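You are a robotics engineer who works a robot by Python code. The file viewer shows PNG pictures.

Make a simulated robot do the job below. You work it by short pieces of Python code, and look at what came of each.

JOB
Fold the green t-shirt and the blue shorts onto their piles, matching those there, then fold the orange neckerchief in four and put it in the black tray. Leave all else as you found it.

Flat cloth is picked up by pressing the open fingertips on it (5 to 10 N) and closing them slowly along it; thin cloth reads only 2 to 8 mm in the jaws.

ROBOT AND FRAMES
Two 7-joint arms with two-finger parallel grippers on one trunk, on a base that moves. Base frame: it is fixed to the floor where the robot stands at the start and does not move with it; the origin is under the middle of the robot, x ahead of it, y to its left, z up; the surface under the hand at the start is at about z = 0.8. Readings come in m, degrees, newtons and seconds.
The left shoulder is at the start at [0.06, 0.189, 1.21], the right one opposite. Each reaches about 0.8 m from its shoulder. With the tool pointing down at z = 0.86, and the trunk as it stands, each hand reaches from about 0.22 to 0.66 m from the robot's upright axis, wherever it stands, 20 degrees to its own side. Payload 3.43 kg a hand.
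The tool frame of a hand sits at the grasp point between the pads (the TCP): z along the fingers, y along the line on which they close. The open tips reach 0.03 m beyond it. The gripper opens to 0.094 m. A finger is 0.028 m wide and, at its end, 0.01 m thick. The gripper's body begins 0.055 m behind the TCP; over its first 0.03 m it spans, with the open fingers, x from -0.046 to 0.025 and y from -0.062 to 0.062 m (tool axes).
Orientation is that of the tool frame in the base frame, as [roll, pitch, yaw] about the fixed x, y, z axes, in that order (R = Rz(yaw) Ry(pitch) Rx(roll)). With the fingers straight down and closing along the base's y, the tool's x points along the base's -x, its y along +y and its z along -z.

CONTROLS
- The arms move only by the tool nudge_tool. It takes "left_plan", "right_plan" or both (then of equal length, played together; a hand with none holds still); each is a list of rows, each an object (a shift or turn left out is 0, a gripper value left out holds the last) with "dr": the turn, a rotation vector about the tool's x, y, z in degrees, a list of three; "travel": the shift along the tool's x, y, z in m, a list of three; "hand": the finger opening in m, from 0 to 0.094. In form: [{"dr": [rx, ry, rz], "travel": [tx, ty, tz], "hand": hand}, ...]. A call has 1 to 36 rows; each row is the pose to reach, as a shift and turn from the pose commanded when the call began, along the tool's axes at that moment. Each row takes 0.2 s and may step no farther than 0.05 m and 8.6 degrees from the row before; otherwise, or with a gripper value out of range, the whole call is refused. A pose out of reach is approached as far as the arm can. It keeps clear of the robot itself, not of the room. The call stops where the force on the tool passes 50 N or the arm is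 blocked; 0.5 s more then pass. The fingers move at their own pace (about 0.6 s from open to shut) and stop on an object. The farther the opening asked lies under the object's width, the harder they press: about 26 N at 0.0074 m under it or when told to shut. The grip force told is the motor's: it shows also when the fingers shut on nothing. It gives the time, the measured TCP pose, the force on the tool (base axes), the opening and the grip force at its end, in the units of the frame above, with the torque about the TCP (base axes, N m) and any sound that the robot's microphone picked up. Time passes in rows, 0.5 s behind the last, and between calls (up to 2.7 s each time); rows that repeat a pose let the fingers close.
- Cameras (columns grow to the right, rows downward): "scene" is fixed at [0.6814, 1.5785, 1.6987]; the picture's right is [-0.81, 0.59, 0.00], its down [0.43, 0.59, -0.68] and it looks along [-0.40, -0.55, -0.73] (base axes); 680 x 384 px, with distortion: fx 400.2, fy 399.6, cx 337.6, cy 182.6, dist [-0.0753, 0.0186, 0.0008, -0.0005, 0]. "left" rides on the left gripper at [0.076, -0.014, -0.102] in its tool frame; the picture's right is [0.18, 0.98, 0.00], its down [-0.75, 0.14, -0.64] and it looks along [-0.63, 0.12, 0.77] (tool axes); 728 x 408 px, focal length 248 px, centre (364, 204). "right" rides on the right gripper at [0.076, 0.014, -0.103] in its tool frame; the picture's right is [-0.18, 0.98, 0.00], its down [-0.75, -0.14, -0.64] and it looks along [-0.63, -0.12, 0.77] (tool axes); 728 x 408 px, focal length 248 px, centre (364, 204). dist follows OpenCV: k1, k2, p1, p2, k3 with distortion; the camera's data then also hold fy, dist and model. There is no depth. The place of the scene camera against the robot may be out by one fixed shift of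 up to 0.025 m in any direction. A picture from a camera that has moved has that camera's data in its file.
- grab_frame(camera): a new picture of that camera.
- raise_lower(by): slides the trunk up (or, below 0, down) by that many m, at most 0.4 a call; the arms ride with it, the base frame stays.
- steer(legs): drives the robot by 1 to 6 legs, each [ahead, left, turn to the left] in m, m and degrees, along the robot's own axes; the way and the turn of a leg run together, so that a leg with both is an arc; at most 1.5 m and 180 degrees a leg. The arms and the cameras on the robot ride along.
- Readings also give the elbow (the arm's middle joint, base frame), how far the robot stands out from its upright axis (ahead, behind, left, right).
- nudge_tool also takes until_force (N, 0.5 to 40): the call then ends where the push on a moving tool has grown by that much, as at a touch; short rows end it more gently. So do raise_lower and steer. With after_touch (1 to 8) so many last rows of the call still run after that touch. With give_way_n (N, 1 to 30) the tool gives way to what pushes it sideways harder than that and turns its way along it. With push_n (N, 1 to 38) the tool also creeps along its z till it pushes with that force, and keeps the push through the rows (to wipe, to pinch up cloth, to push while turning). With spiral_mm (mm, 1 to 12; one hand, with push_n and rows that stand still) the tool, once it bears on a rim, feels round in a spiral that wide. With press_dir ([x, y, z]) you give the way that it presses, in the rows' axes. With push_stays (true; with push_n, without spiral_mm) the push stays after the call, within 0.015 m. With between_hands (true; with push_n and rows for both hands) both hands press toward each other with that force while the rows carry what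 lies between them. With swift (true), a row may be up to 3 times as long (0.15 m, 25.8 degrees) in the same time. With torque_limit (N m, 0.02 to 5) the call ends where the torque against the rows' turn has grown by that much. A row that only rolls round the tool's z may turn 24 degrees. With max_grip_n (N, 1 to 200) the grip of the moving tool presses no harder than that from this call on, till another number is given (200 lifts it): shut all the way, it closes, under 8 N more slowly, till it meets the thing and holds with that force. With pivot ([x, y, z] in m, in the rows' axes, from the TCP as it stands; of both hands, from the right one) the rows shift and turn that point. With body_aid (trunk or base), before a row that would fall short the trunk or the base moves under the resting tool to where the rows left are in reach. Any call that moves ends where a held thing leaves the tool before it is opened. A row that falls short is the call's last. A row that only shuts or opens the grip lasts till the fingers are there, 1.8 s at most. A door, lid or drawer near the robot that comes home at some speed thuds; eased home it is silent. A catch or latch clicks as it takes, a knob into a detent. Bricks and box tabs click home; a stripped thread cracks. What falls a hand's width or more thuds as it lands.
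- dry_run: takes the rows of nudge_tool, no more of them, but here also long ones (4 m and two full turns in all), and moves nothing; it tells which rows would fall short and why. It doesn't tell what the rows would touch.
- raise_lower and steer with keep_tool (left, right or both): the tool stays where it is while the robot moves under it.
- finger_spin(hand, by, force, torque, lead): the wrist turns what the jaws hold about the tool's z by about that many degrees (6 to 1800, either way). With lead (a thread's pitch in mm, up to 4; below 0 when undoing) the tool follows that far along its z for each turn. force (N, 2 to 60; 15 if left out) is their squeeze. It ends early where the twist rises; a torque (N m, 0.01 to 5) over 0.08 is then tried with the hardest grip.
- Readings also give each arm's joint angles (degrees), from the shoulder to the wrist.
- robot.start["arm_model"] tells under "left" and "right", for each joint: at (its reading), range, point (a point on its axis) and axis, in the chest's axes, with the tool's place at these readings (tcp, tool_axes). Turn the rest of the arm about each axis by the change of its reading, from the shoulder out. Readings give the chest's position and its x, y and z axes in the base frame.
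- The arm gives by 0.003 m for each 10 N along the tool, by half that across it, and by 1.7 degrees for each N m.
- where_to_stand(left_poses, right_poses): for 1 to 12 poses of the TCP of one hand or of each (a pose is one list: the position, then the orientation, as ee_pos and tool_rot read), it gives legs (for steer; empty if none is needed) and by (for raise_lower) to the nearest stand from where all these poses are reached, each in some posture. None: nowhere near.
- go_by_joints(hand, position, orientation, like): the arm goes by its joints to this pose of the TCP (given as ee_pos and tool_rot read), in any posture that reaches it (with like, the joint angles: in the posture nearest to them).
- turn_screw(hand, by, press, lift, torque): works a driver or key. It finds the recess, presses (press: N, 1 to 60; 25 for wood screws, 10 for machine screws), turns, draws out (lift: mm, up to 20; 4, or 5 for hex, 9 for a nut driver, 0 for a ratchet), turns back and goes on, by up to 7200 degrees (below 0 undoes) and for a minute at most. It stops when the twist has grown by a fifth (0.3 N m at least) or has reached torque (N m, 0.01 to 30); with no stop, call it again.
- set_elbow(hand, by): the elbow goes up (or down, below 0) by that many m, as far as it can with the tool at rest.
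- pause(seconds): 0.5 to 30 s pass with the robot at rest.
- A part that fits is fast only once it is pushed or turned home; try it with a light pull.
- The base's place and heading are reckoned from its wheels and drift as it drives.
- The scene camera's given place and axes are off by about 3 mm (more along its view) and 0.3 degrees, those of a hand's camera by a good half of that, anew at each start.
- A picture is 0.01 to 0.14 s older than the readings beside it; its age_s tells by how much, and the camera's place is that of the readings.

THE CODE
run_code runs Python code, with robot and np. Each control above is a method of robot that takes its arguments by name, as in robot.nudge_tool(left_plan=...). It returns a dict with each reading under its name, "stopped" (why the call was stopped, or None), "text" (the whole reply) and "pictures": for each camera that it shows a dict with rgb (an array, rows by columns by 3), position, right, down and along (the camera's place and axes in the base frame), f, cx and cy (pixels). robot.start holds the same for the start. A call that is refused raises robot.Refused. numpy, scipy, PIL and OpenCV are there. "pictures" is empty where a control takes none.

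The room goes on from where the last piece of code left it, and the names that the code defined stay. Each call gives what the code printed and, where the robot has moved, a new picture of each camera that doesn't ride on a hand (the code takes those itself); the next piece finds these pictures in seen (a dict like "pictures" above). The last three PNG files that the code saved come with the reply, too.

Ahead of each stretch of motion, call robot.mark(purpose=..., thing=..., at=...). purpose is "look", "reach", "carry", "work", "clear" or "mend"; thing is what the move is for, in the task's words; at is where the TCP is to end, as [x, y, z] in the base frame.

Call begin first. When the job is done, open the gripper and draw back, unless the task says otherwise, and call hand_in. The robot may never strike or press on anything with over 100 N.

Request:
begin()

```text
The code runs in /workdir/runs/start0.
clock: 0.0
left_ee_pos: [0.2568, 0.38, 0.9919]
left_tool_rot: [-179.9, 0.0, -179.8]
left_force: [0.0, 0.0, 0.0]
left_torque: [0.0, 0.0, 0.0]
left_finger_gap: 0.0939
left_gripper_force: 0.1
left_joint angles: [44.2, 0.9, 50.7, 108.7, 0.2, 19.7, -44.2]
left_elbow: [0.1661, 0.2919, 1.4411]
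right_ee_pos: [0.3477, 0.062, 1.0414]
right_tool_rot: [179.7, 0.4, 179.9]
right_force: [0.0, 0.0, 0.0]
right_torque: [0.0, 0.0, 0.0]
right_finger_gap: 0.0939
right_gripper_force: 0.1
right_joint angles: [-41.0, 23.7, 18.3, 103.4, -0.1, 34.0, 41.2]
right_elbow: [0.208, -0.06, 1.45]
trunk travel left (down, up): [-0.782, 0.208]
robot x, y, heading: [0.0018, -0.0036, -0.0]
stands out: [0.4, 0.23, 0.44, 0.28]
chest position: [0.001, 0.0016, 1.2101]
chest axes: [[1.0, 0.0, -0.0009], [0.0, 1.0, -0.0013], [0.0009, 0.0013, 1.0]]
at 0 s; pictures: scene
```

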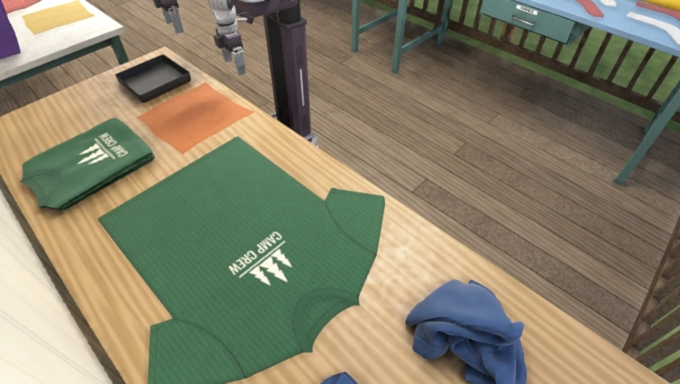

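```python
import numpy as np, cv2, pickle
from PIL import Image
print(robot.start.keys())
for k,v in robot.start.items():
    if k not in('pictures',): print(k, v)
print({k:{a:b for a,b in v.items() if a!='rgb'} for k,v in robot.start['pictures'].items()})
P={}
for c in ['scene','left','right']:
    r=robot.grab_frame(camera=c)
    p=r['pictures'][c]; P[c]=p
    print(c,{a:b for a,b in p.items() if a!='rgb'})
    im=Image.fromarray(p['rgb']); im=im.resize((im.width*2,im.height*2),Image.LANCZOS); im.save(c+'.png')
```

```text
dict_keys(['stopped', 'text', 'clock', 'left_ee_pos', 'left_tool_rot', 'left_force', 'left_torque', 'left_finger_gap', 'left_gripper_force', 'left_joint angles', 'left_elbow', 'right_ee_pos', 'right_tool_rot', 'right_force', 'right_torque', 'right_finger_gap', 'right_gripper_force', 'right_joint angles', 'right_elbow', 'trunk travel left (down, up)', 'robot x, y, heading', 'stands out', 'chest position', 'chest axes', 'pictures', 'arm_model'])
stopped None
text clock: 0.0
left_ee_pos: [0.2568, 0.38, 0.9919]
left_tool_rot: [-179.9, 0.0, -179.8]
left_force: [0.0, 0.0, 0.0]
left_torque: [0.0, 0.0, 0.0]
left_finger_gap: 0.0939
left_gripper_force: 0.1
left_joint angles: [44.2, 0.9, 50.7, 108.7, 0.2, 19.7, -44.2]
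left_elbow: [0.1661, 0.2919, 1.4411]
right_ee_pos: [0.3477, 0.062, 1.0414]
right_tool_rot: [179.7, 0.4, 179.9]
right_force: [0.0, 0.0, 0.0]
right_torque: [0.0, 0.0, 0.0]
right_finger_gap: 0.0939
right_gripper_force: 0.1
right_joint angles: [-41.0, 23.7, 18.3, 103.4, -0.1, 34.0, 41.2]
right_elbow: [0.208, -0.06, 1.45]
trunk travel left (down, up): [-0.782, 0.208]
robot x, y, heading: [0.0018, -0.0036, -0.0]
stands out: [0.4, 0.23, 0.44, 0.28]
chest position: [0.001, 0.0016, 1.2101]
chest axes: [[1.0, 0.0, -0.0009], [0.0, 1.0, -0.0013], [0.0009, 0.0013, 1.0]]
clock 0.0
left_ee_pos [0.2568, 0.38, 0.9919]
left_tool_rot [-179.9, 0.0, -179.8]
left_force [0.0, 0.0, 0.0]
left_torque [0.0, 0.0, 0.0]
left_finger_gap 0.0939
left_gripper_force 0.1
left_joint angles [44.2, 0.9, 50.7, 108.7, 0.2, 19.7, -44.2]
left_elbow [0.1661, 0.2919, 1.4411]
right_ee_pos [0.3477, 0.062, 1.0414]
right_tool_rot [179.7, 0.4, 179.9]
right_force [0.0, 0.0, 0.0]
right_torque [0.0, 0.0, 0.0]
right_finger_gap 0.0939
right_gripper_force 0.1
right_joint angles [-41.0, 23.7, 18.3, 103.4, -0.1, 34.0, 41.2]
right_elbow [0.208, -0.06, 1.45]
trunk travel left (down, up) [-0.782, 0.208]
robot x, y, heading [0.0018, -0.0036, -0.0]
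stands out [0.4, 0.23, 0.44, 0.28]
chest position [0.001, 0.0016, 1.2101]
chest axes [[1.0, 0.0, -0.0009], [0.0, 1.0, -0.0013], [0.0009, 0.0013, 1.0]]
arm_model {'left': {'at': [44.18, 0.85, 50.68, 108.69, 0.23, 19.72, -44.22], 'range': [[-129.0, 129.0], [-18.0, 155.0], [-26.0, 95.0], [2.0, 147.0], [-164.0, 164.0], [-115.0, 55.0], [-172.0, 172.0]], 'point': [[0.059, 0.1874, -0.0993], [0.0589, 0.1873, 0.0007], [0.0605, 0.1887, 0.1594], [0.165, 0.2903, 0.2313], [0.2095, 0.3336, 0.1617], [0.2542, 0.3771, -0.0113], [0.2544, 0.3772, -0.0813]], 'axis': [[-0.0009, -0.0013, 1.0], [-0.697, 0.7171, 0.0003], [-0.697, 0.7171, 0.0003], [-0.697, 0.7171, 0.0003], [-0.2435, -0.237, 0.9405], [-0.6996, 0.7145, -0.0011], [-0.0025, -0.001, 1.0]], 'slides': [False, False, False, False, False, False, False], 'tcp': [0.2548, 0.3773, -0.2163], 'tool_axes': [[-1.0, -0.0032, -0.0025], [-0.0032, 1.0, 0.001], [0.0025, 0.001, -1.0]]}, 'right': {'at': [-41.02, 23.75, 18.33, 103.38, -0.07, 33.99, 41.18], 'range': [[-129.0, 129.0], [-18.0, 155.0], [-26.0, 95.0], [2.0, 147.0], [-164.0, 164.0], [-115.0, 55.0], [-172.0, 172.0]], 'point': [[0.059, -0.1902, -0.0998], [0.0589, -0.1904, 0.0002], [0.107, -0.1486, 0.1456], [0.2066, -0.062, 0.2404], [0.2652, -0.011, 0.1889], [0.3441, 0.0577, 0.0376], [0.3447, 0.0582, -0.0324]], 'axis': [[0.0009, 0.0013, -1.0], [-0.6563, 0.7545, 0.0004], [-0.6563, 0.7545, 0.0004], [-0.6563, 0.7545, 0.0004], [0.4285, 0.3732, -0.8229], [-0.6571, 0.7538, -0.0003], [0.0086, 0.0071, -0.9999]], 'slides': [False, False, False, False, False, False, False], 'tcp': [0.3458, 0.0591, -0.1674], 'tool_axes': [[-1.0, 0.0018, -0.0086], [0.0017, 1.0, 0.0071], [0.0086, 0.0071, -0.9999]]}}
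{'scene': {'position': array([0.6814, 1.5785, 1.6987]), 'right': array([-0.81  ,  0.5864,  0.    ]), 'down': array([ 0.4292,  0.5928, -0.6815]), 'along': array([-0.3996, -0.552 , -0.7318]), 'f': 400.2, 'cx': 337.6, 'cy': 182.6, 'fy': 399.6, 'dist': array([-0.0753,  0.0186,  0.0008, -0.0005,  0.    ]), 'model': 'radial', 'age_s': 0.094}, 'right': {'position': array([0.2702, 0.0767, 1.1425]), 'right': array([0.1874, 0.9823, 0.0049]), 'down': array([ 0.7488, -0.146 ,  0.6465]), 'along': array([ 0.6357, -0.1175, -0.7629]), 'f': 247.5, 'cx': 364.0, 'cy': 204.0, 'age_s': 0.034}, 'left': {'position': array([0.1812, 0.3651, 1.0939]), 'right': array([-0.1855,  0.9826, -0.0025]), 'down': array([0.7531, 0.1439, 0.642 ]), 'along': array([ 0.6312,  0.1173, -0.7666]), 'f': 247.5, 'cx': 364.0, 'cy': 204.0, 'age_s': 0.055}}
scene {'position': array([0.6814, 1.5785, 1.6987]), 'right': array([-0.81  ,  0.5864,  0.    ]), 'down': array([ 0.4292,  0.5928, -0.6815]), 'along': array([-0.3996, -0.552 , -0.7318]), 'f': 400.2, 'cx': 337.6, 'cy': 182.6, 'fy': 399.6, 'dist': array([-0.0753,  0.0186,  0.0008, -0.0005,  0.    ]), 'model': 'radial', 'age_s': 0.094}
left {'position': array([0.1812, 0.3651, 1.0939]), 'right': array([-0.1855,  0.9826, -0.0025]), 'down': array([0.7531, 0.1439, 0.642 ]), 'along': array([ 0.6312,  0.1173, -0.7666]), 'f': 247.5, 'cx': 364.0, 'cy': 204.0, 'age_s': 0.055}
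right {'position': array([0.2702, 0.0767, 1.1425]), 'right': array([0.1874, 0.9823, 0.0049]), 'down': array([ 0.7488, -0.146 ,  0.6465]), 'along': array([ 0.6357, -0.1175, -0.7629]), 'f': 247.5, 'cx': 364.0, 'cy': 204.0, 'age_s': 0.034}
at 0 s; pictures: scene.png, left.png, right.png
```

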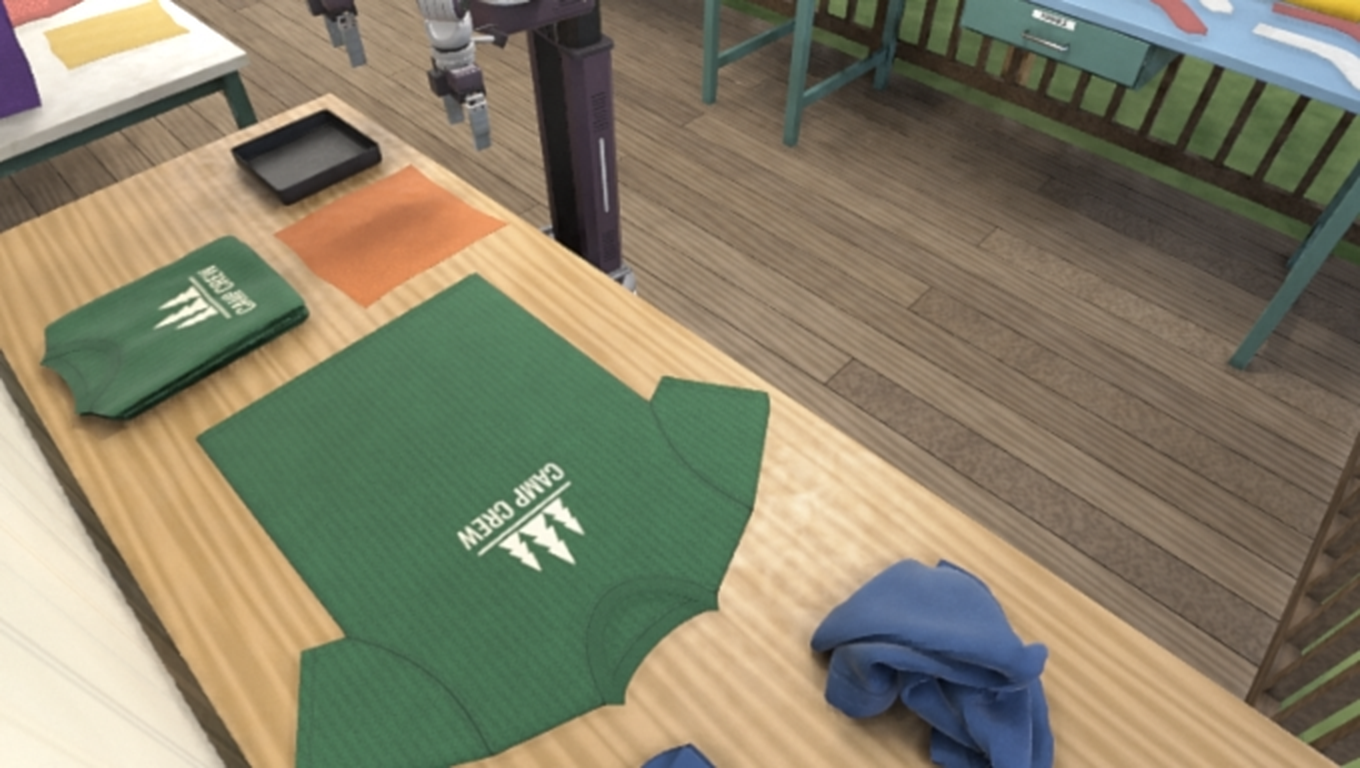

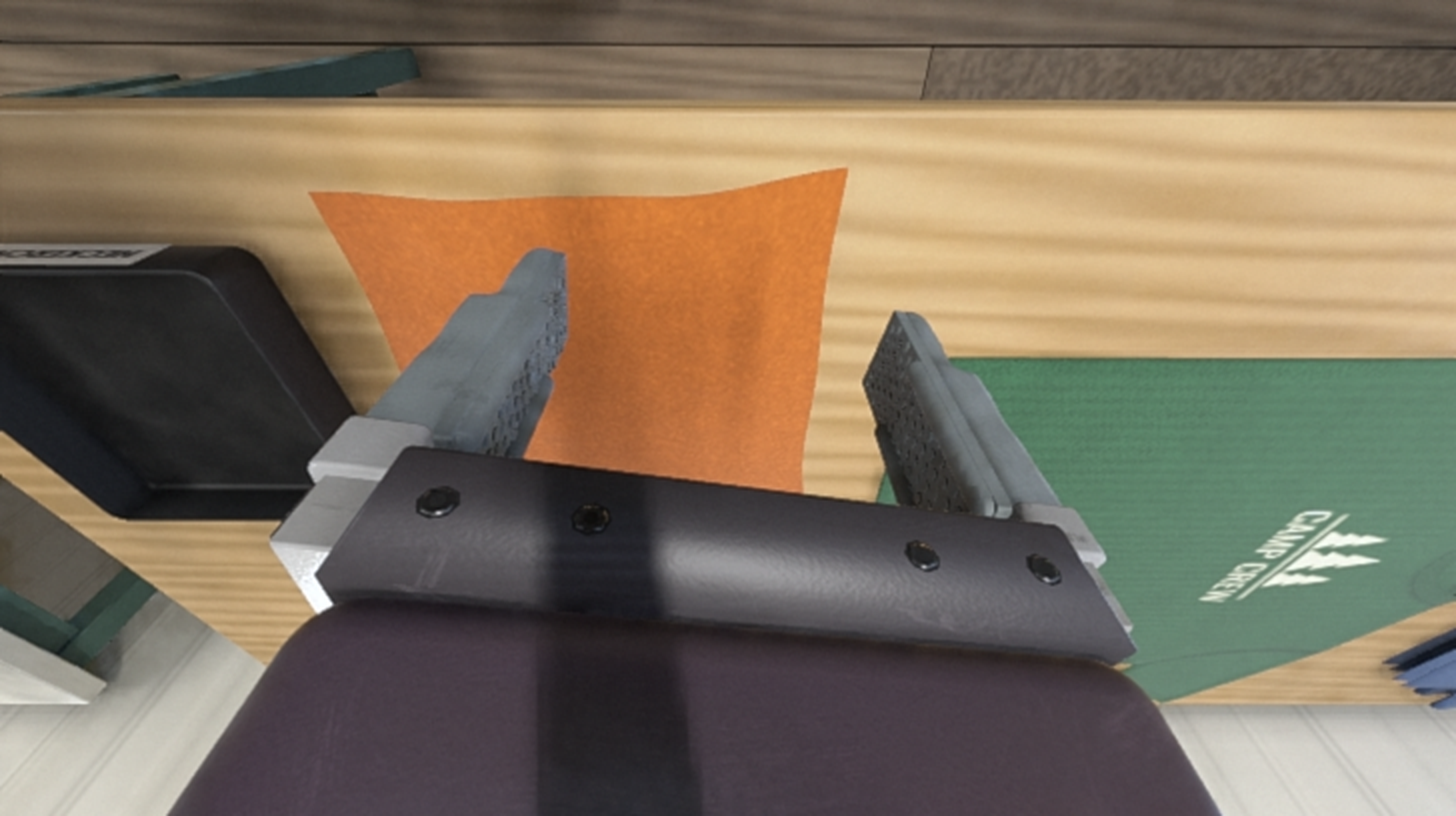

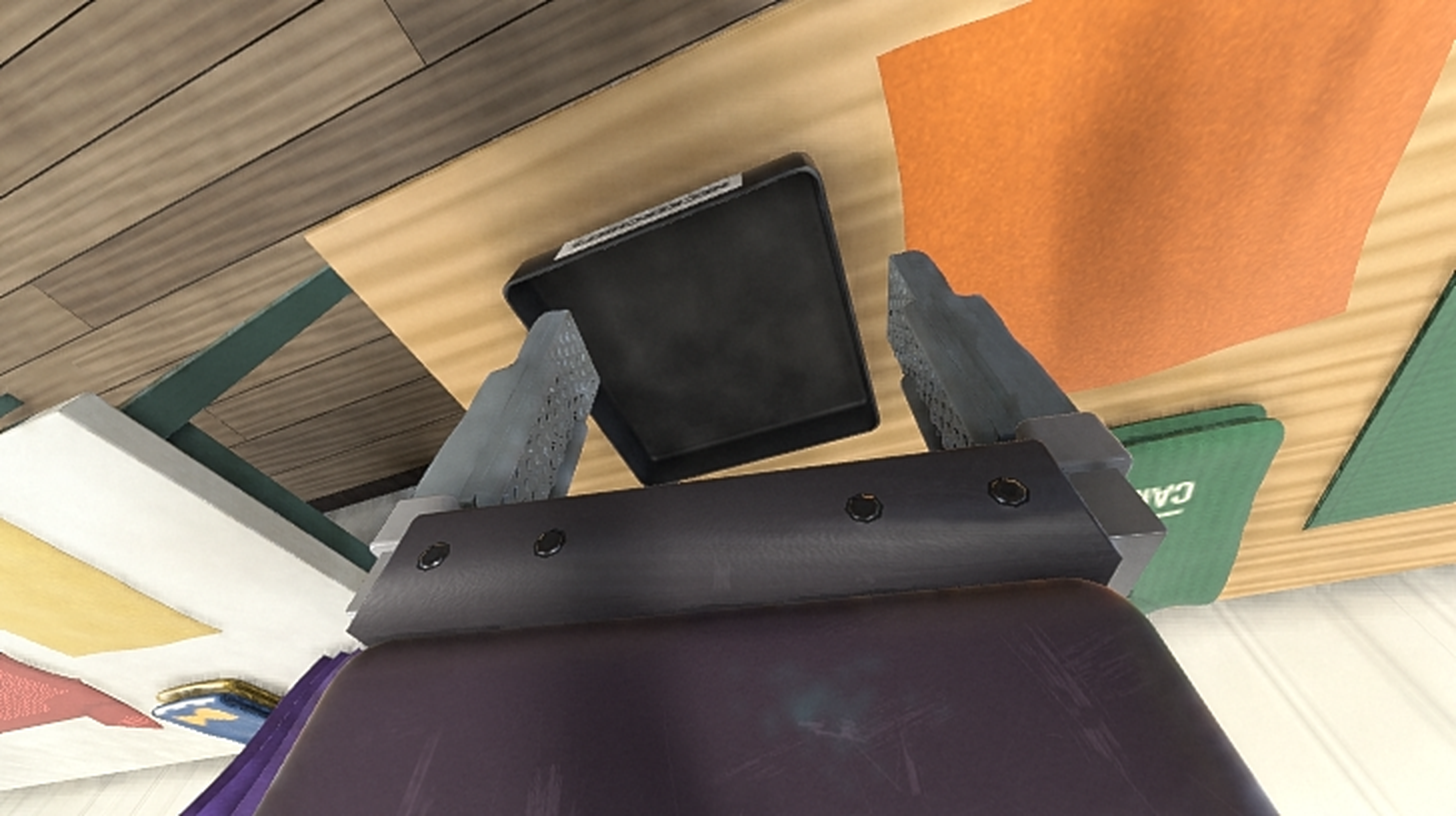

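```python
from scipy.spatial.transform import Rotation as Rot, Slerp
from PIL import ImageDraw
ZT=0.80
def proj(p,X):
    X=np.asarray(X,float); d=X-p['position']
    x=d@p['right']; y=d@p['down']; z=d@p['along']
    z=np.where(z<1e-3,np.nan,z)
    x=x/z;y=y/z
    if 'dist' in p:
        k1,k2,p1,p2,k3=p['dist']; r2=x*x+y*y
        s=1+k1*r2+k2*r2**2+k3*r2**3
        x,y=x*s+2*p1*x*y+p2*(r2+2*x*x), y*s+p1*(r2+2*y*y)+2*p2*x*y
    return np.stack([p['cx']+p['f']*x,p['cy']+p.get('fy',p['f'])*y],-1)
def ray(p,u,v):
    if 'dist' in p:
        K=np.array([[p['f'],0,p['cx']],[0,p.get('fy',p['f']),p['cy']],[0,0,1]])
        x,y=cv2.undistortPointsIter(np.array([[[u,v]]],float),K,np.array(p['dist']),None,None,(3,50,1e-9))[0,0] if hasattr(cv2,'undistortPointsIter') else cv2.undistortPoints(np.array([[[u,v]]],float),K,np.array(p['dist']))[0,0]
    else: x,y=(u-p['cx'])/p['f'],(v-p['cy'])/p['f']
    d=x*p['right']+y*p['down']+p['along']; return d/np.linalg.norm(d)
def bp(p,u,v,z=None):
    z=ZT if z is None else z
    d=ray(p,u,v); return p['position']+d*(z-p['position'][2])/d[2]
def tri(obs):
    A=np.zeros((3,3));b=np.zeros(3)
    for p,u,v in obs:
        d=ray(p,u,v);M=np.eye(3)-np.outer(d,d);A+=M;b+=M@p['position']
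    X=np.linalg.solve(A,b)
    return X,[np.round(proj(p,X)-[u,v],1) for p,u,v in obs]
def ortho(p,x0,x1,y0,y1,z=None,s=800,grid=0.1,name=None,pts=None):
    # up = +x, left = +y
    z=ZT if z is None else z
    H=int((x1-x0)*s);W=int((y1-y0)*s)
    xs=x1-(np.arange(H)+.5)/s; ys=y1-(np.arange(W)+.5)/s
    X,Y=np.meshgrid(xs,ys,indexing='ij')
    uv=np.nan_to_num(proj(p,np.stack([X,Y,np.full_like(X,z)],-1)),nan=-10).astype(np.float32)
    im=cv2.remap(p['rgb'],uv[...,0],uv[...,1],cv2.INTER_CUBIC)
    I=Image.fromarray(im)
    if grid:
        D=ImageDraw.Draw(I,'RGBA')
        for x in np.arange(np.ceil(x0/grid-1e-6)*grid,x1,grid):
            r=(x1-x)*s; D.line([(0,r),(W,r)],fill=(255,255,255,70)); D.text((2,r-11),'%.2f'%x,fill=(255,0,0,255))
        for y in np.arange(np.ceil(y0/grid-1e-6)*grid,y1,grid):
            c=(y1-y)*s; D.line([(c,0),(c,H)],fill=(255,255,255,70)); D.text((c+2,2),'%.2f'%y,fill=(255,0,0,255))
    if pts is not None:
        D=ImageDraw.Draw(I,'RGBA')
        for q in pts:
            c=(y1-q[1])*s;r=(x1-q[0])*s; D.ellipse([c-3,r-3,c+3,r+3],outline=(255,0,255,255))
    if name: I.save(name)
    return I
def big(p,name,k=2,box=None):
    im=Image.fromarray(p['rgb'])
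    if box: im=im.crop(box)
    im=im.resize((int(im.width*k),int(im.height*k)),Image.LANCZOS); im.save(name); return im
P0=dict(P)
ortho(P['scene'],0.0,1.15,-0.3,1.9,name='o.png',s=750)
ortho(P['left'],0.0,1.15,-0.3,1.9,name='ol.png',s=650)
big(P['scene'],'c.png',8,(10,105,170,220))
```

```text
at 0 s; pictures: o.png, ol.png, c.png
```

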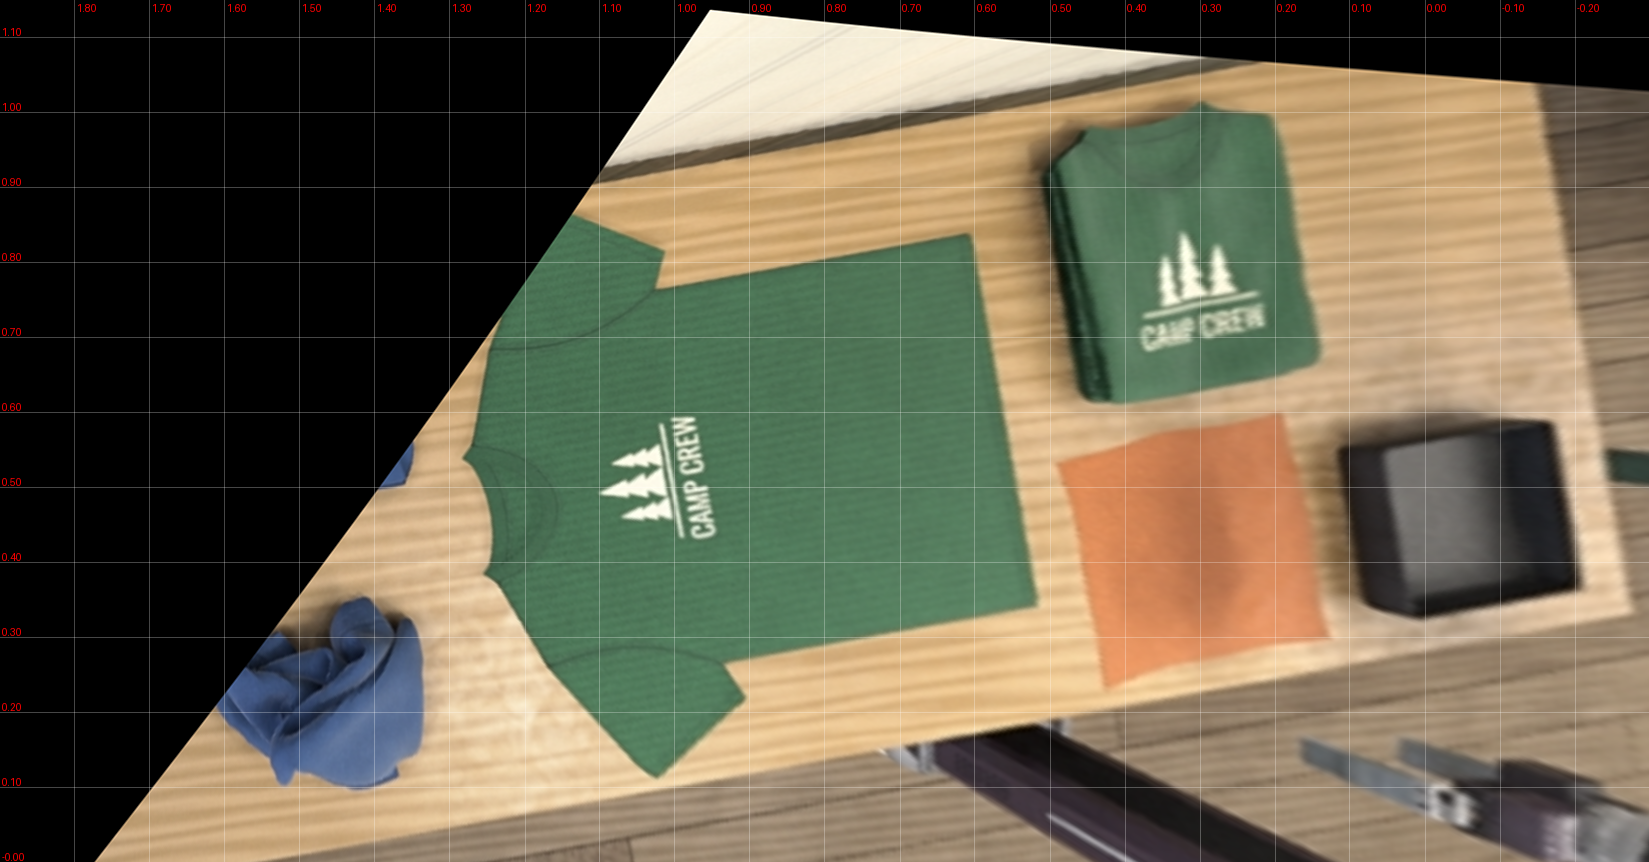

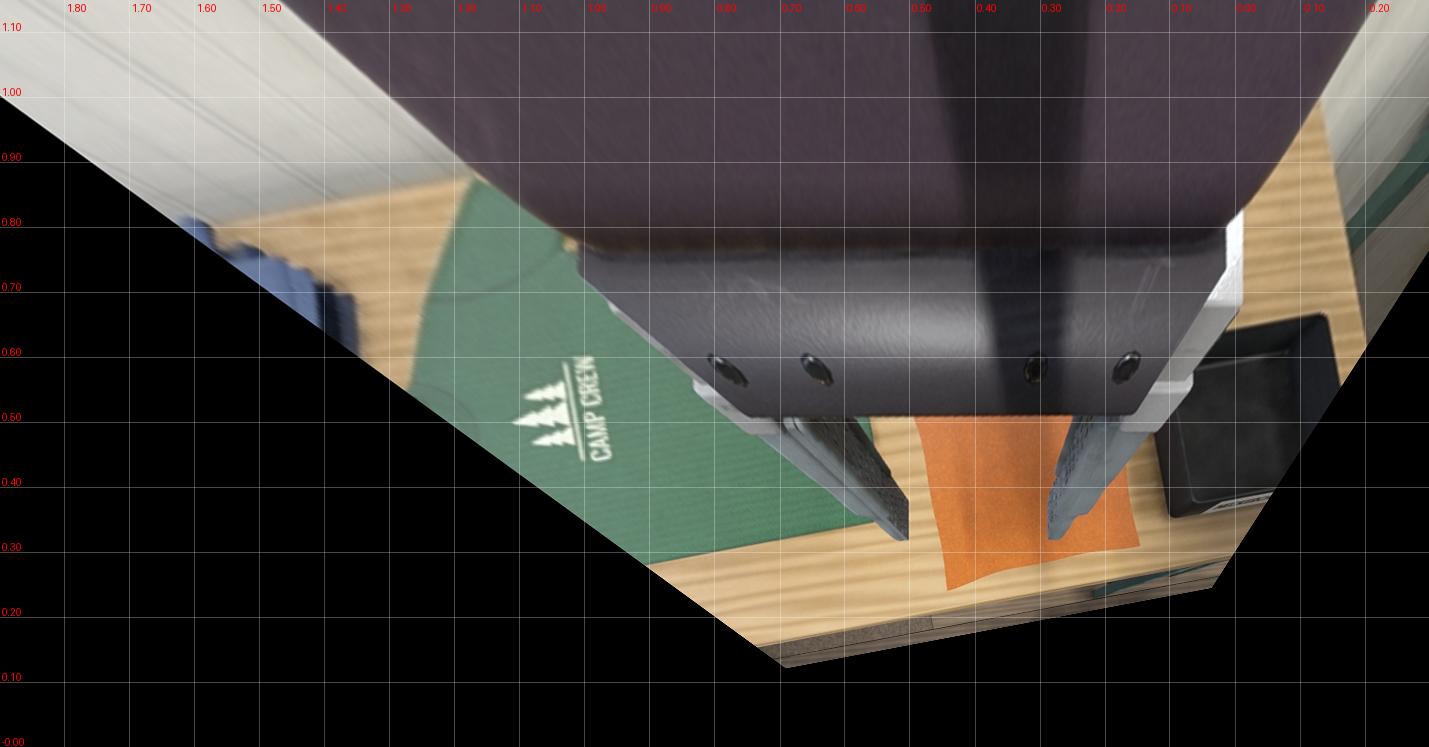

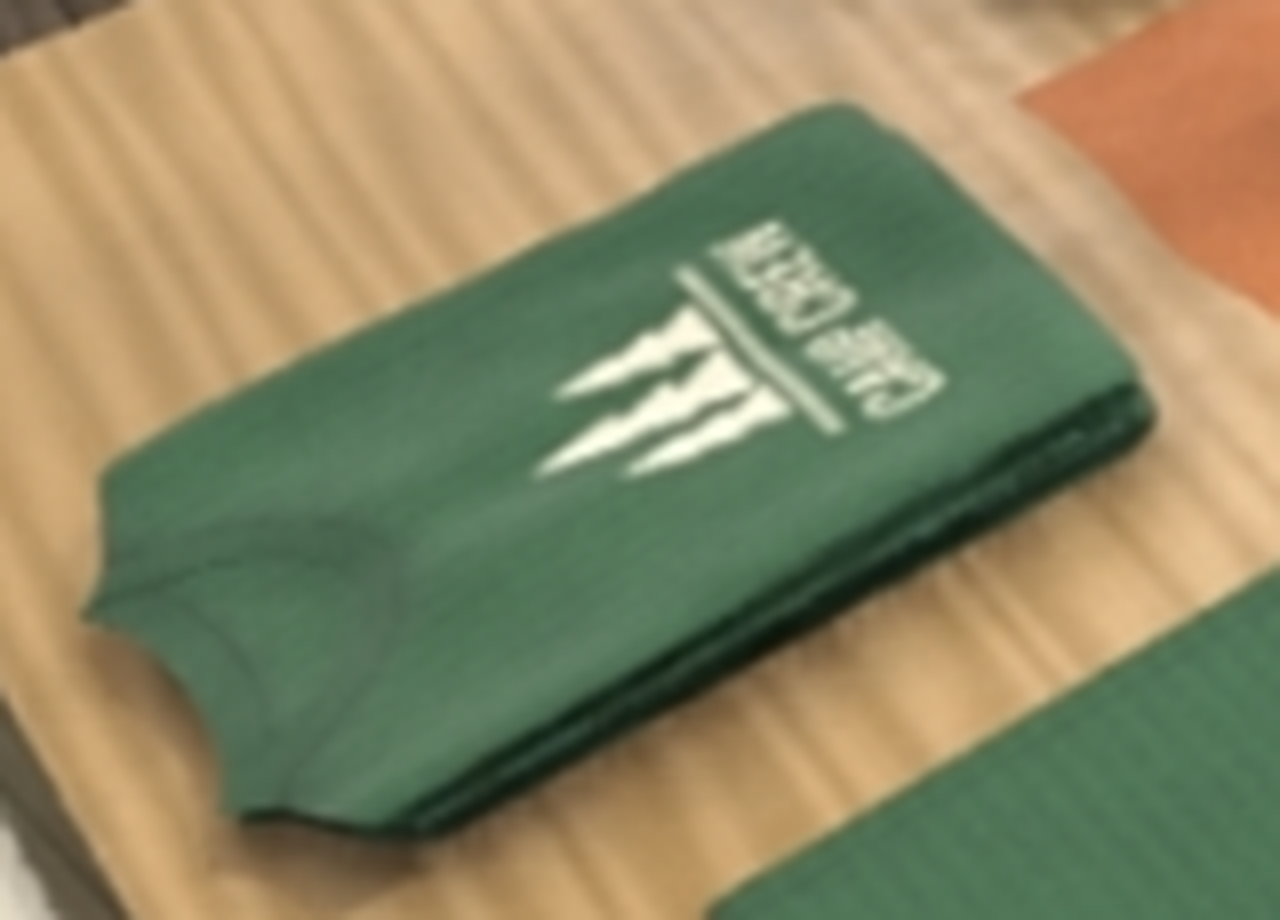

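```python
def zoom(p,box,k,name,step=10):
    im=Image.fromarray(p['rgb']).crop(box); im=im.resize((im.width*k,im.height*k),Image.BICUBIC)
    D=ImageDraw.Draw(im,'RGBA')
    for u in range((box[0]//step+1)*step,box[2],step):
        c=(u-box[0]+.5)*k; D.line([(c,0),(c,im.height)],fill=(255,255,255,45)); D.text((c+1,1),str(u),fill=(255,0,0,255))
    for v in range((box[1]//step+1)*step,box[3],step):
        r=(v-box[1]+.5)*k; D.line([(0,r),(im.width,r)],fill=(255,255,255,45)); D.text((1,r+1),str(v),fill=(255,0,0,255))
    im.save(name)
zoom(P['scene'],(90,0,340,230),5,'a.png')
# features (2x picture coords -> native)
def n2(u,v): return ((u+.5)/2-.5,(v+.5)/2-.5)
F={'nk_nr':{'left':n2(308,191),'right':n2(877,57),'scene':n2(411,165)},
   'nk_nl':{'left':n2(848,167),'scene':n2(508,223)},
   'nk_fl':{'right':n2(1347,310),'scene':n2(366,306)},
   'hem_f':{'right':n2(1305,529),'scene':n2(197,439)},
   'tab':{'right':n2(304,236),'scene':n2(330,93)},
   'tree':{'left':n2(1388,540),'scene':n2(575,565)}}
for k,f in F.items():
    print(k,{c:np.round(bp(P[c],*uv),3) for c,uv in f.items()})
print(tri([(P[c],*F['nk_nr'][c]) for c in('left','right')]))
```

```text
nk_nr {'left': array([0.31 , 0.146, 0.8  ]), 'right': array([0.315, 0.156, 0.8  ]), 'scene': array([0.299, 0.131, 0.8  ])}
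nk_nl {'left': array([0.241, 0.442, 0.8  ]), 'scene': array([0.23 , 0.425, 0.8  ])}
nk_fl {'right': array([0.549, 0.517, 0.8  ]), 'scene': array([0.529, 0.487, 0.8  ])}
hem_f {'right': array([0.862, 0.643, 0.8  ]), 'scene': array([0.837, 0.612, 0.8  ])}
tab {'right': array([ 0.344, -0.237,  0.8  ]), 'scene': array([ 0.332, -0.274,  0.8  ])}
tree {'left': array([0.468, 1.083, 0.8  ]), 'scene': array([0.493, 1.103, 0.8  ])}
(array([0.31033518, 0.15236946, 0.8079031 ]), [array([1.8, 3.8]), array([-1.2, -3.9])])
at 0 s; pictures: a.png
```

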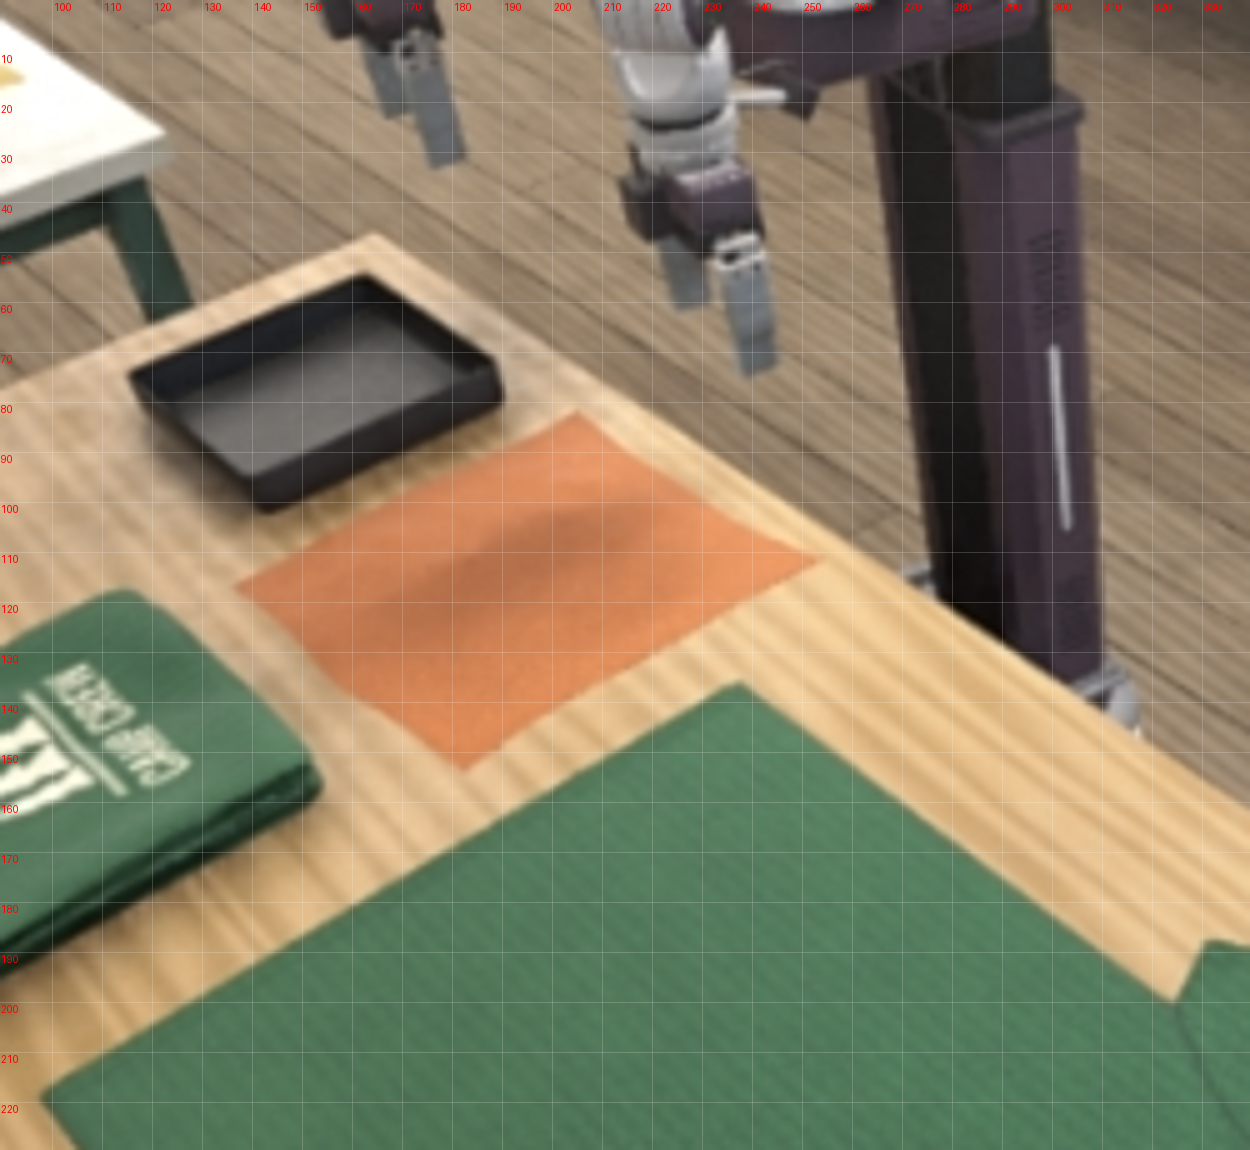

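```python
from scipy.optimize import least_squares
S=robot.start
def Rm(rpy): return Rot.from_euler('xyz',rpy,degrees=True).as_matrix()
tips=[]
for h,pp in (('left',[(241.5,74),(227.5,60.5)]),('right',[(179,32),(168.5,22.5)])):
    R=Rm(S[h+'_tool_rot']);t=np.array(S[h+'_ee_pos'])
    for sgn,uv in zip((1,-1),pp):
        X=t+R@np.array([0,sgn*0.052,0.03]); tips.append((X,uv)); print(h,proj(P['scene'],X),uv)
F['tree']={'left':n2(1388,540),'scene':n2(575,565)}
F.pop('tree')
F['nk_nl']['scene']=(253.5,111.5);F['nk_nr']['scene']=(205,81.7);F['nk_fl']['scene']=(182.6,153.5);F['hem_f']['scene']=(97.5,219);F['tab']['scene']=(164.5,46)
def adj(p,dp,dr):
    q=dict(p);R=Rot.from_rotvec(dr).as_matrix()
    q['position']=p['position']+dp
    for k in('right','down','along'): q[k]=R@p[k]
    return q
keys=list(F)
def res(x):
    cams={'scene':adj(P['scene'],x[0:3],x[3:6]),'left':adj(P['left'],x[6:9],x[9:12]),'right':adj(P['right'],x[12:15],x[15:18])}
    z=x[18];r=[]
    for i,k in enumerate(keys):
        X=np.array([x[19+2*i],x[20+2*i],z])
        for c,uv in F[k].items(): r+=list((proj(cams[c],X)-uv)/0.7)
    for X,uv in tips: r+=list((proj(cams['scene'],X)-uv)/1.3)
    r+=list(x[0:3]/0.015)+list(x[3:6]/0.005)+list(x[6:9]/0.004)+list(x[9:12]/0.005)+list(x[12:15]/0.004)+list(x[15:18]/0.005)+[(z-0.8)/0.02]
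    return np.array(r)
x0=np.r_[np.zeros(18),0.8,np.concatenate([bp(P['scene'],*F[k]['scene'])[:2] for k in keys])]
s=least_squares(res,x0);print(np.round(s.x,4));print(np.round(s.fun,1))
for y in (0.07,):
  for uv in [(287,24),(305,21),(293,132),(309,134),(276,118),(262,15)]:
    d=ray(P['scene'],*uv); print(uv,[np.round(P['scene']['position']+d*(yy-P['scene']['position'][1])/d[1],3) for yy in(0.07,-0.07)])
```

```text
left [240.63103754  76.54569865] (241.5, 74)
left [227.51050434  63.7709042 ] (227.5, 60.5)
right [177.95554221  35.72171309] (179, 32)
right [168.69126643  25.85080274] (168.5, 22.5)
[ 6.000e-03 -2.800e-03 -6.600e-03  3.600e-03  6.000e-04 -8.000e-04
  2.100e-03  2.000e-03  0.000e+00  1.100e-03 -9.000e-04  5.000e-04
 -2.400e-03 -1.700e-03  0.000e+00 -4.700e-03  3.900e-03  3.000e-03
  8.039e-01  3.105e-01  1.513e-01  2.423e-01  4.438e-01  5.383e-01
  5.058e-01  8.406e-01  6.257e-01  3.410e-01 -2.379e-01]
[ 0.   0.  -0.  -0.2 -0.6  0.1  0.   0.1  0.1 -0.3  0.2 -0.  -0.5 -0.4
 -0.2 -0.2  0.1  0.4 -0.1  0.3  1.   0.3 -0.1 -0.4  0.4  0.1 -0.6  0.4
  0.3  0.1  0.4 -0.2 -0.4  0.7  0.1 -0.2  0.5  0.5  0.   0.2 -0.2  0.1
 -0.6 -0.4  0.  -0.9  0.8  0.6  0.2]
(287, 24) [array([-0.135,  0.07 ,  0.901]), array([-0.211, -0.07 ,  0.827])]
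(305, 21) [array([-0.229,  0.07 ,  0.889]), array([-0.313, -0.07 ,  0.814])]
(293, 132) [array([-0.11 ,  0.07 ,  0.294]), array([-0.184, -0.07 ,  0.163])]
(309, 134) [array([-0.211,  0.07 ,  0.23 ]), array([-0.293, -0.07 ,  0.093])]
(276, 118) [array([-0.021,  0.07 ,  0.43 ]), array([-0.086, -0.07 ,  0.313])]
(262, 15) [array([-0.021,  0.07 ,  0.973]), array([-0.086, -0.07 ,  0.906])]
at 0 s; pictures: none, as the robot has not moved
```

```python
CAL=s.x.copy(); ZT=0.802
SC0=adj(P0['scene'],CAL[0:3],CAL[3:6])
e=[bp(SC0,*n2(*q)) for q in [(330,93),(640,297),(900,473),(1250,702),(1340,762)]]
print(np.round(e,3))
el=[bp(adj(P0['left'],CAL[6:9],CAL[9:12]),*n2(*q)) for q in [(20,99),(700,101),(1440,103)]]
print(np.round(el,3))
E=np.array(e)[:,:2]; k=np.polyfit(E[:,1],E[:,0],1); print(k,np.degrees(np.arctan(-k[0])))
E=np.array(el)[:,:2]; k2=np.polyfit(E[:,1],E[:,0],1); print(k2,np.degrees(np.arctan(-k2[0])))
TH=np.radians(10.4)
def Rz(a): return Rot.from_euler('z',a).as_matrix()
# reported base frame -> table frame (u ahead, v left):  X_T = GR@X + Gt
GR=Rz(-TH); Gt=np.zeros(3)
def camT(p,R=None,t=None):
    R=GR if R is None else R; t=Gt if t is None else t
    q=dict(p); q['position']=R@p['position']+t
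    for k in('right','down','along'): q[k]=R@p[k]
    return q
SCT=camT(SC0)
def scene(n=3):
    ims=[robot.grab_frame(camera='scene')['pictures']['scene']['rgb'].astype(np.float32) for _ in range(n)]
    q=dict(SCT); q['rgb']=np.mean(ims,0).round().astype(np.uint8); return q
def hcam(h):
    return camT(robot.grab_frame(camera=h)['pictures'][h])
sc=scene(); sc_start=sc
ortho(sc,0.25,1.12,0.35,1.3,s=1300,grid=0.05,name='o.png')
ortho(sc,0.6,1.12,-0.1,0.45,s=2000,z=0.835,grid=0.05,name='o2.png')
```

```text
[[ 0.342 -0.243  0.802]
 [ 0.158  0.75   0.802]
 [ 0.071  1.249  0.802]
 [-0.021  1.71   0.802]
 [-0.04   1.806  0.802]]
[[0.29  0.022 0.802]
 [0.227 0.36  0.802]
 [0.158 0.728 0.802]]
[-0.18577412  0.29790284] 10.524098106429998
[-0.18704213  0.29448364] 10.594310385467208
at 0 s; pictures: o.png, o2.png
```

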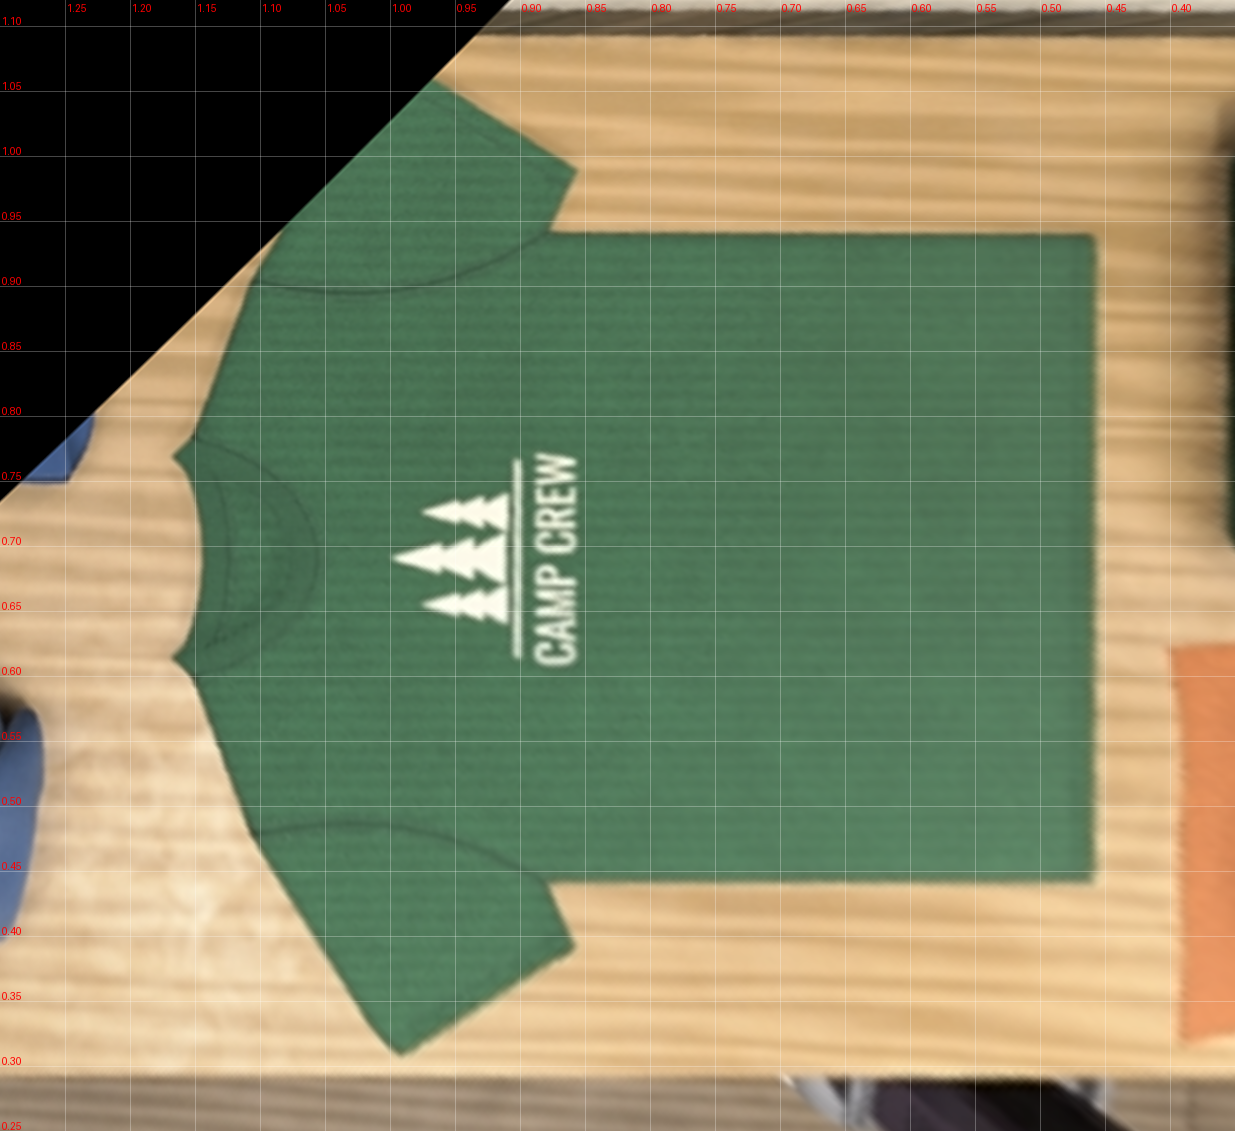

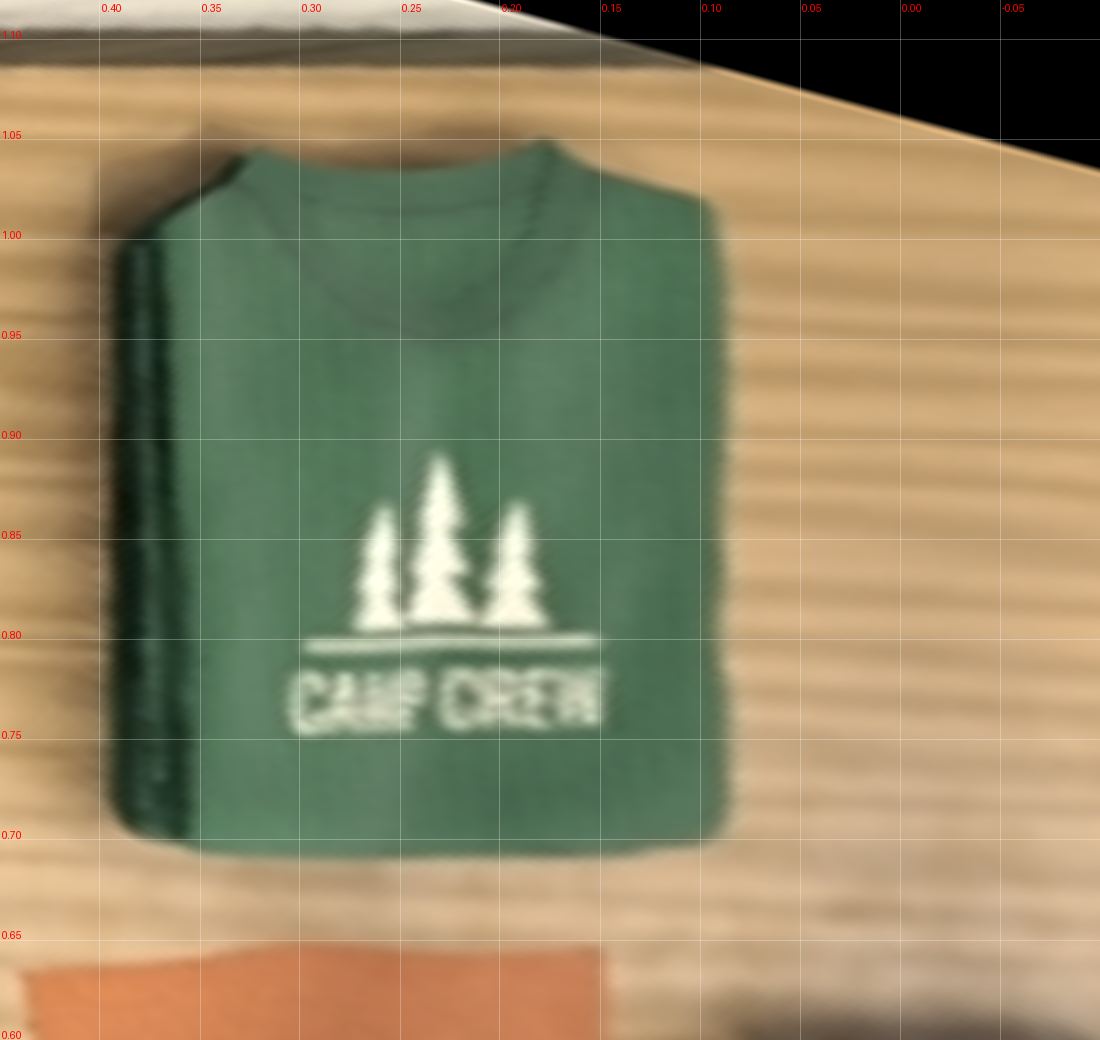

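```python
AM=robot.start['arm_model']
ST=dict(robot.start)
def upd(r):
    for k,v in r.items():
        if k not in('pictures',): ST[k]=v
    return r
def fk(h,q):
    m=AM[h]; R=np.eye(3); t=np.zeros(3); pts=[]
    for i in range(7):
        a=np.array(m['axis'][i]);p=np.array(m['point'][i])
        Ri=Rot.from_rotvec(a/np.linalg.norm(a)*np.radians(q[i]-m['at'][i])).as_matrix()
        pts.append(R@p+t)
        t=R@(p-Ri@p)+t; R=R@Ri
    return R@np.array(m['tcp'])+t, R@np.array(m['tool_axes']).T, pts
def ik(h,p,R,q0=None):
    m=AM[h]; lo,hi=np.array(m['range']).T
    q0=np.clip(np.array(m['at'] if q0 is None else q0,float),lo+1.1,hi-1.1)
    def f(q):
        a,b,_=fk(h,q); return np.r_[(a-p)*1000,np.degrees(Rot.from_matrix(b@R.T).as_rotvec())*3,(q-q0)*0.01]
    s=least_squares(f,q0,bounds=(lo+1,hi-1),max_nfev=60)
    return s.x,np.linalg.norm(s.fun[:3]),np.linalg.norm(s.fun[3:6])/3
RD=np.diag([-1.,1,-1])   # down, closing along v, camera on the robot's side
def ori(yaw=0,fwd=0,left=0):
    # yaw about vertical, then lean: fingers point ahead by fwd and to the left by left (degrees)
    return Rot.from_rotvec(np.radians([left,-fwd,0])).as_matrix()@Rz(np.radians(yaw))@RD
def pose(h):
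    return GR@np.array(ST[h+'_ee_pos'])+Gt, GR@Rm(ST[h+'_tool_rot'])
def base():
    x,y,a=ST['robot x, y, heading']; p=GR@np.array([x,y,0])+Gt
    return np.array([p[0],p[1],a+np.degrees(np.arctan2(GR[1,0],GR[0,0]))])
def toB(p): return [round(float(x),3) for x in GR.T@(np.array(p,float)-Gt)]
def mark(purpose,thing,p): robot.mark(purpose=purpose,thing=thing,at=toB(p))
def show(r=None):
    print('t',ST['clock'],'base',np.round(base(),3),'chest z',ST['chest position'][2],'stopped',ST.get('stopped'))
    for h in('left','right'):
        p,R=pose(h); print(h,np.round(p,4),'z',np.round(R[:,2],2),'y',np.round(R[:,1],2),'F',np.round(GR@np.array(ST[h+'_force']),1),'gap',ST[h+'_finger_gap'],ST[h+'_gripper_force'],'q',ST[h+'_joint angles'])
    if r is not None:
        for l in r['text'].split('\n'):
            if not any(l.startswith(k) for k in('clock','left_','right_','trunk travel','robot x','stands out','chest ')): print('  >',l)
def reach(h,b,zc,wps):
    q=None
    for p,R in wps:
        Rb=Rz(np.radians(b[2])); pc=Rb.T@(np.array(p)-[b[0],b[1],zc]); q,e,ea=ik(h,pc,Rb.T@R,q)
        print(h,np.round(p,2),'err %.0f mm %.1f deg'%(e,ea),np.round(q))
for h,v,yaw in(('left',1.11,-90),('right',0.485,90)):
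    print(ori(yaw)[:,0])
    reach(h,(0.03,0.80,0),1.21,[([0.553,v,0.83],ori(yaw))])
    reach(h,(0.03,0.80,0),1.41,[([0.553,v,1.03],ori(yaw)),([0.45,v,1.2],ori(yaw,10)),([0.38,v,1.39],ori(yaw,20)),([0.38,v,1.39],ori(yaw,45)),([0.6,v,1.10],ori(yaw,0))])
    reach(h,(0.28,0.80,0),1.21,[([0.6,v,1.1],ori(yaw)),([0.85,v,0.84],ori(yaw))])
print(base())
```

```text
[-2.22044605e-16  1.00000000e+00  0.00000000e+00]
left [0.55 1.11 0.83] err 0 mm 0.0 deg [  15.   65.   26.   55.    0.   34. -105.]
left [0.55 1.11 1.03] err 0 mm 0.0 deg [  15.   65.   26.   55.    0.   34. -105.]
left [0.45 1.11 1.2 ] err 0 mm 0.0 deg [  21.   17.   38.   99.   12.   18. -121.]
left [0.38 1.11 1.39] err 0 mm 0.0 deg [  29.  -17.   26.  117.   16.   37. -130.]
left [0.38 1.11 1.39] err 9 mm 7.6 deg [  34.  -17.   16.  135.   57.   22. -171.]
left [0.6  1.11 1.1 ] err 0 mm 0.0 deg [  13.   70.    4.   61.    0.   44. -104.]
left [0.6  1.11 1.1 ] err 0 mm 0.0 deg [  25.   -9.   39.  109.    0.   41. -115.]
left [0.85 1.11 0.84] err 0 mm 0.0 deg [  13.   76.   15.   46.    0.   44. -104.]
[-2.22044605e-16 -1.00000000e+00  0.00000000e+00]
right [0.55 0.48 0.83] err 0 mm 0.0 deg [  15.   70.   13.   66.   -0.   31. -105.]
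right [0.55 0.48 1.03] err 0 mm 0.0 deg [  15.   70.   13.   66.   -0.   31. -105.]
right [0.45 0.48 1.2 ] err 0 mm 0.0 deg [  21.   25.   23.  109.   14.   15. -124.]
right [0.38 0.48 1.39] err 0 mm 0.0 deg [  29.   -8.   12.  125.   17.   35. -132.]
right [0.38 0.48 1.39] err 9 mm 7.5 deg [  34.  -17.   16.  135.   57.   22. -171.]
right [0.6  0.48 1.1 ] err 0 mm 0.0 deg [  14.   70.    4.   61.   -0.   44. -104.]
right [0.6  0.48 1.1 ] err 0 mm 0.0 deg [  25.    4.   18.  122.   -0.   36. -115.]
right [0.85 0.48 0.84] err 0 mm 0.0 deg [  14.   80.    3.   54.   -0.   42. -104.]
[ 1.12055972e-03 -3.86579176e-03 -1.04000000e+01]
at 0 s; pictures: none, as the robot has not moved
```

```python
def leg_to(u,v,a=0.0):
    b=base(); th=np.radians(a-b[2]); d=Rz(-np.radians(b[2])-th/2)[:2,:2]@(np.array([u,v])-b[:2])
    if abs(th)>1e-4: d*= (th/2)/np.sin(th/2)
    return [round(float(d[0]),4),round(float(d[1]),4),round(float(np.degrees(th)),2)]
mark('reach','green t-shirt',[0.553,1.11,0.83])
L=leg_to(0.04,0.80);print(L)
r=upd(robot.steer(legs=[L]));show(r)
sc=scene();hl=hcam('left');hr=hcam('right')
big(hl,'l.png');big(hr,'r.png');big(sc,'s.png')
```

```text
[-0.0342, 0.8052, 10.4]
t 4.4 base [ 0.041  0.817 -0.7  ] chest z 1.2101 stopped None
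left [0.304  1.1953 0.9915] z [-0. -0. -1.] y [ 0.01  1.   -0.  ] F [-0.2  0.1  0.2] gap 0.0939 0.0 q [44.0, 0.8, 50.6, 108.8, 0.2, 19.8, -44.0]
right [0.3925 0.8763 1.0414] z [ 0.01  0.   -1.  ] y [0.01 1.   0.  ] F [0.1 0.2 0. ] gap 0.0939 0.0 q [-40.9, 23.7, 18.3, 103.4, 0.0, 34.1, 41.0]
at 4 s; pictures: scene, l.png, r.png, s.png
```

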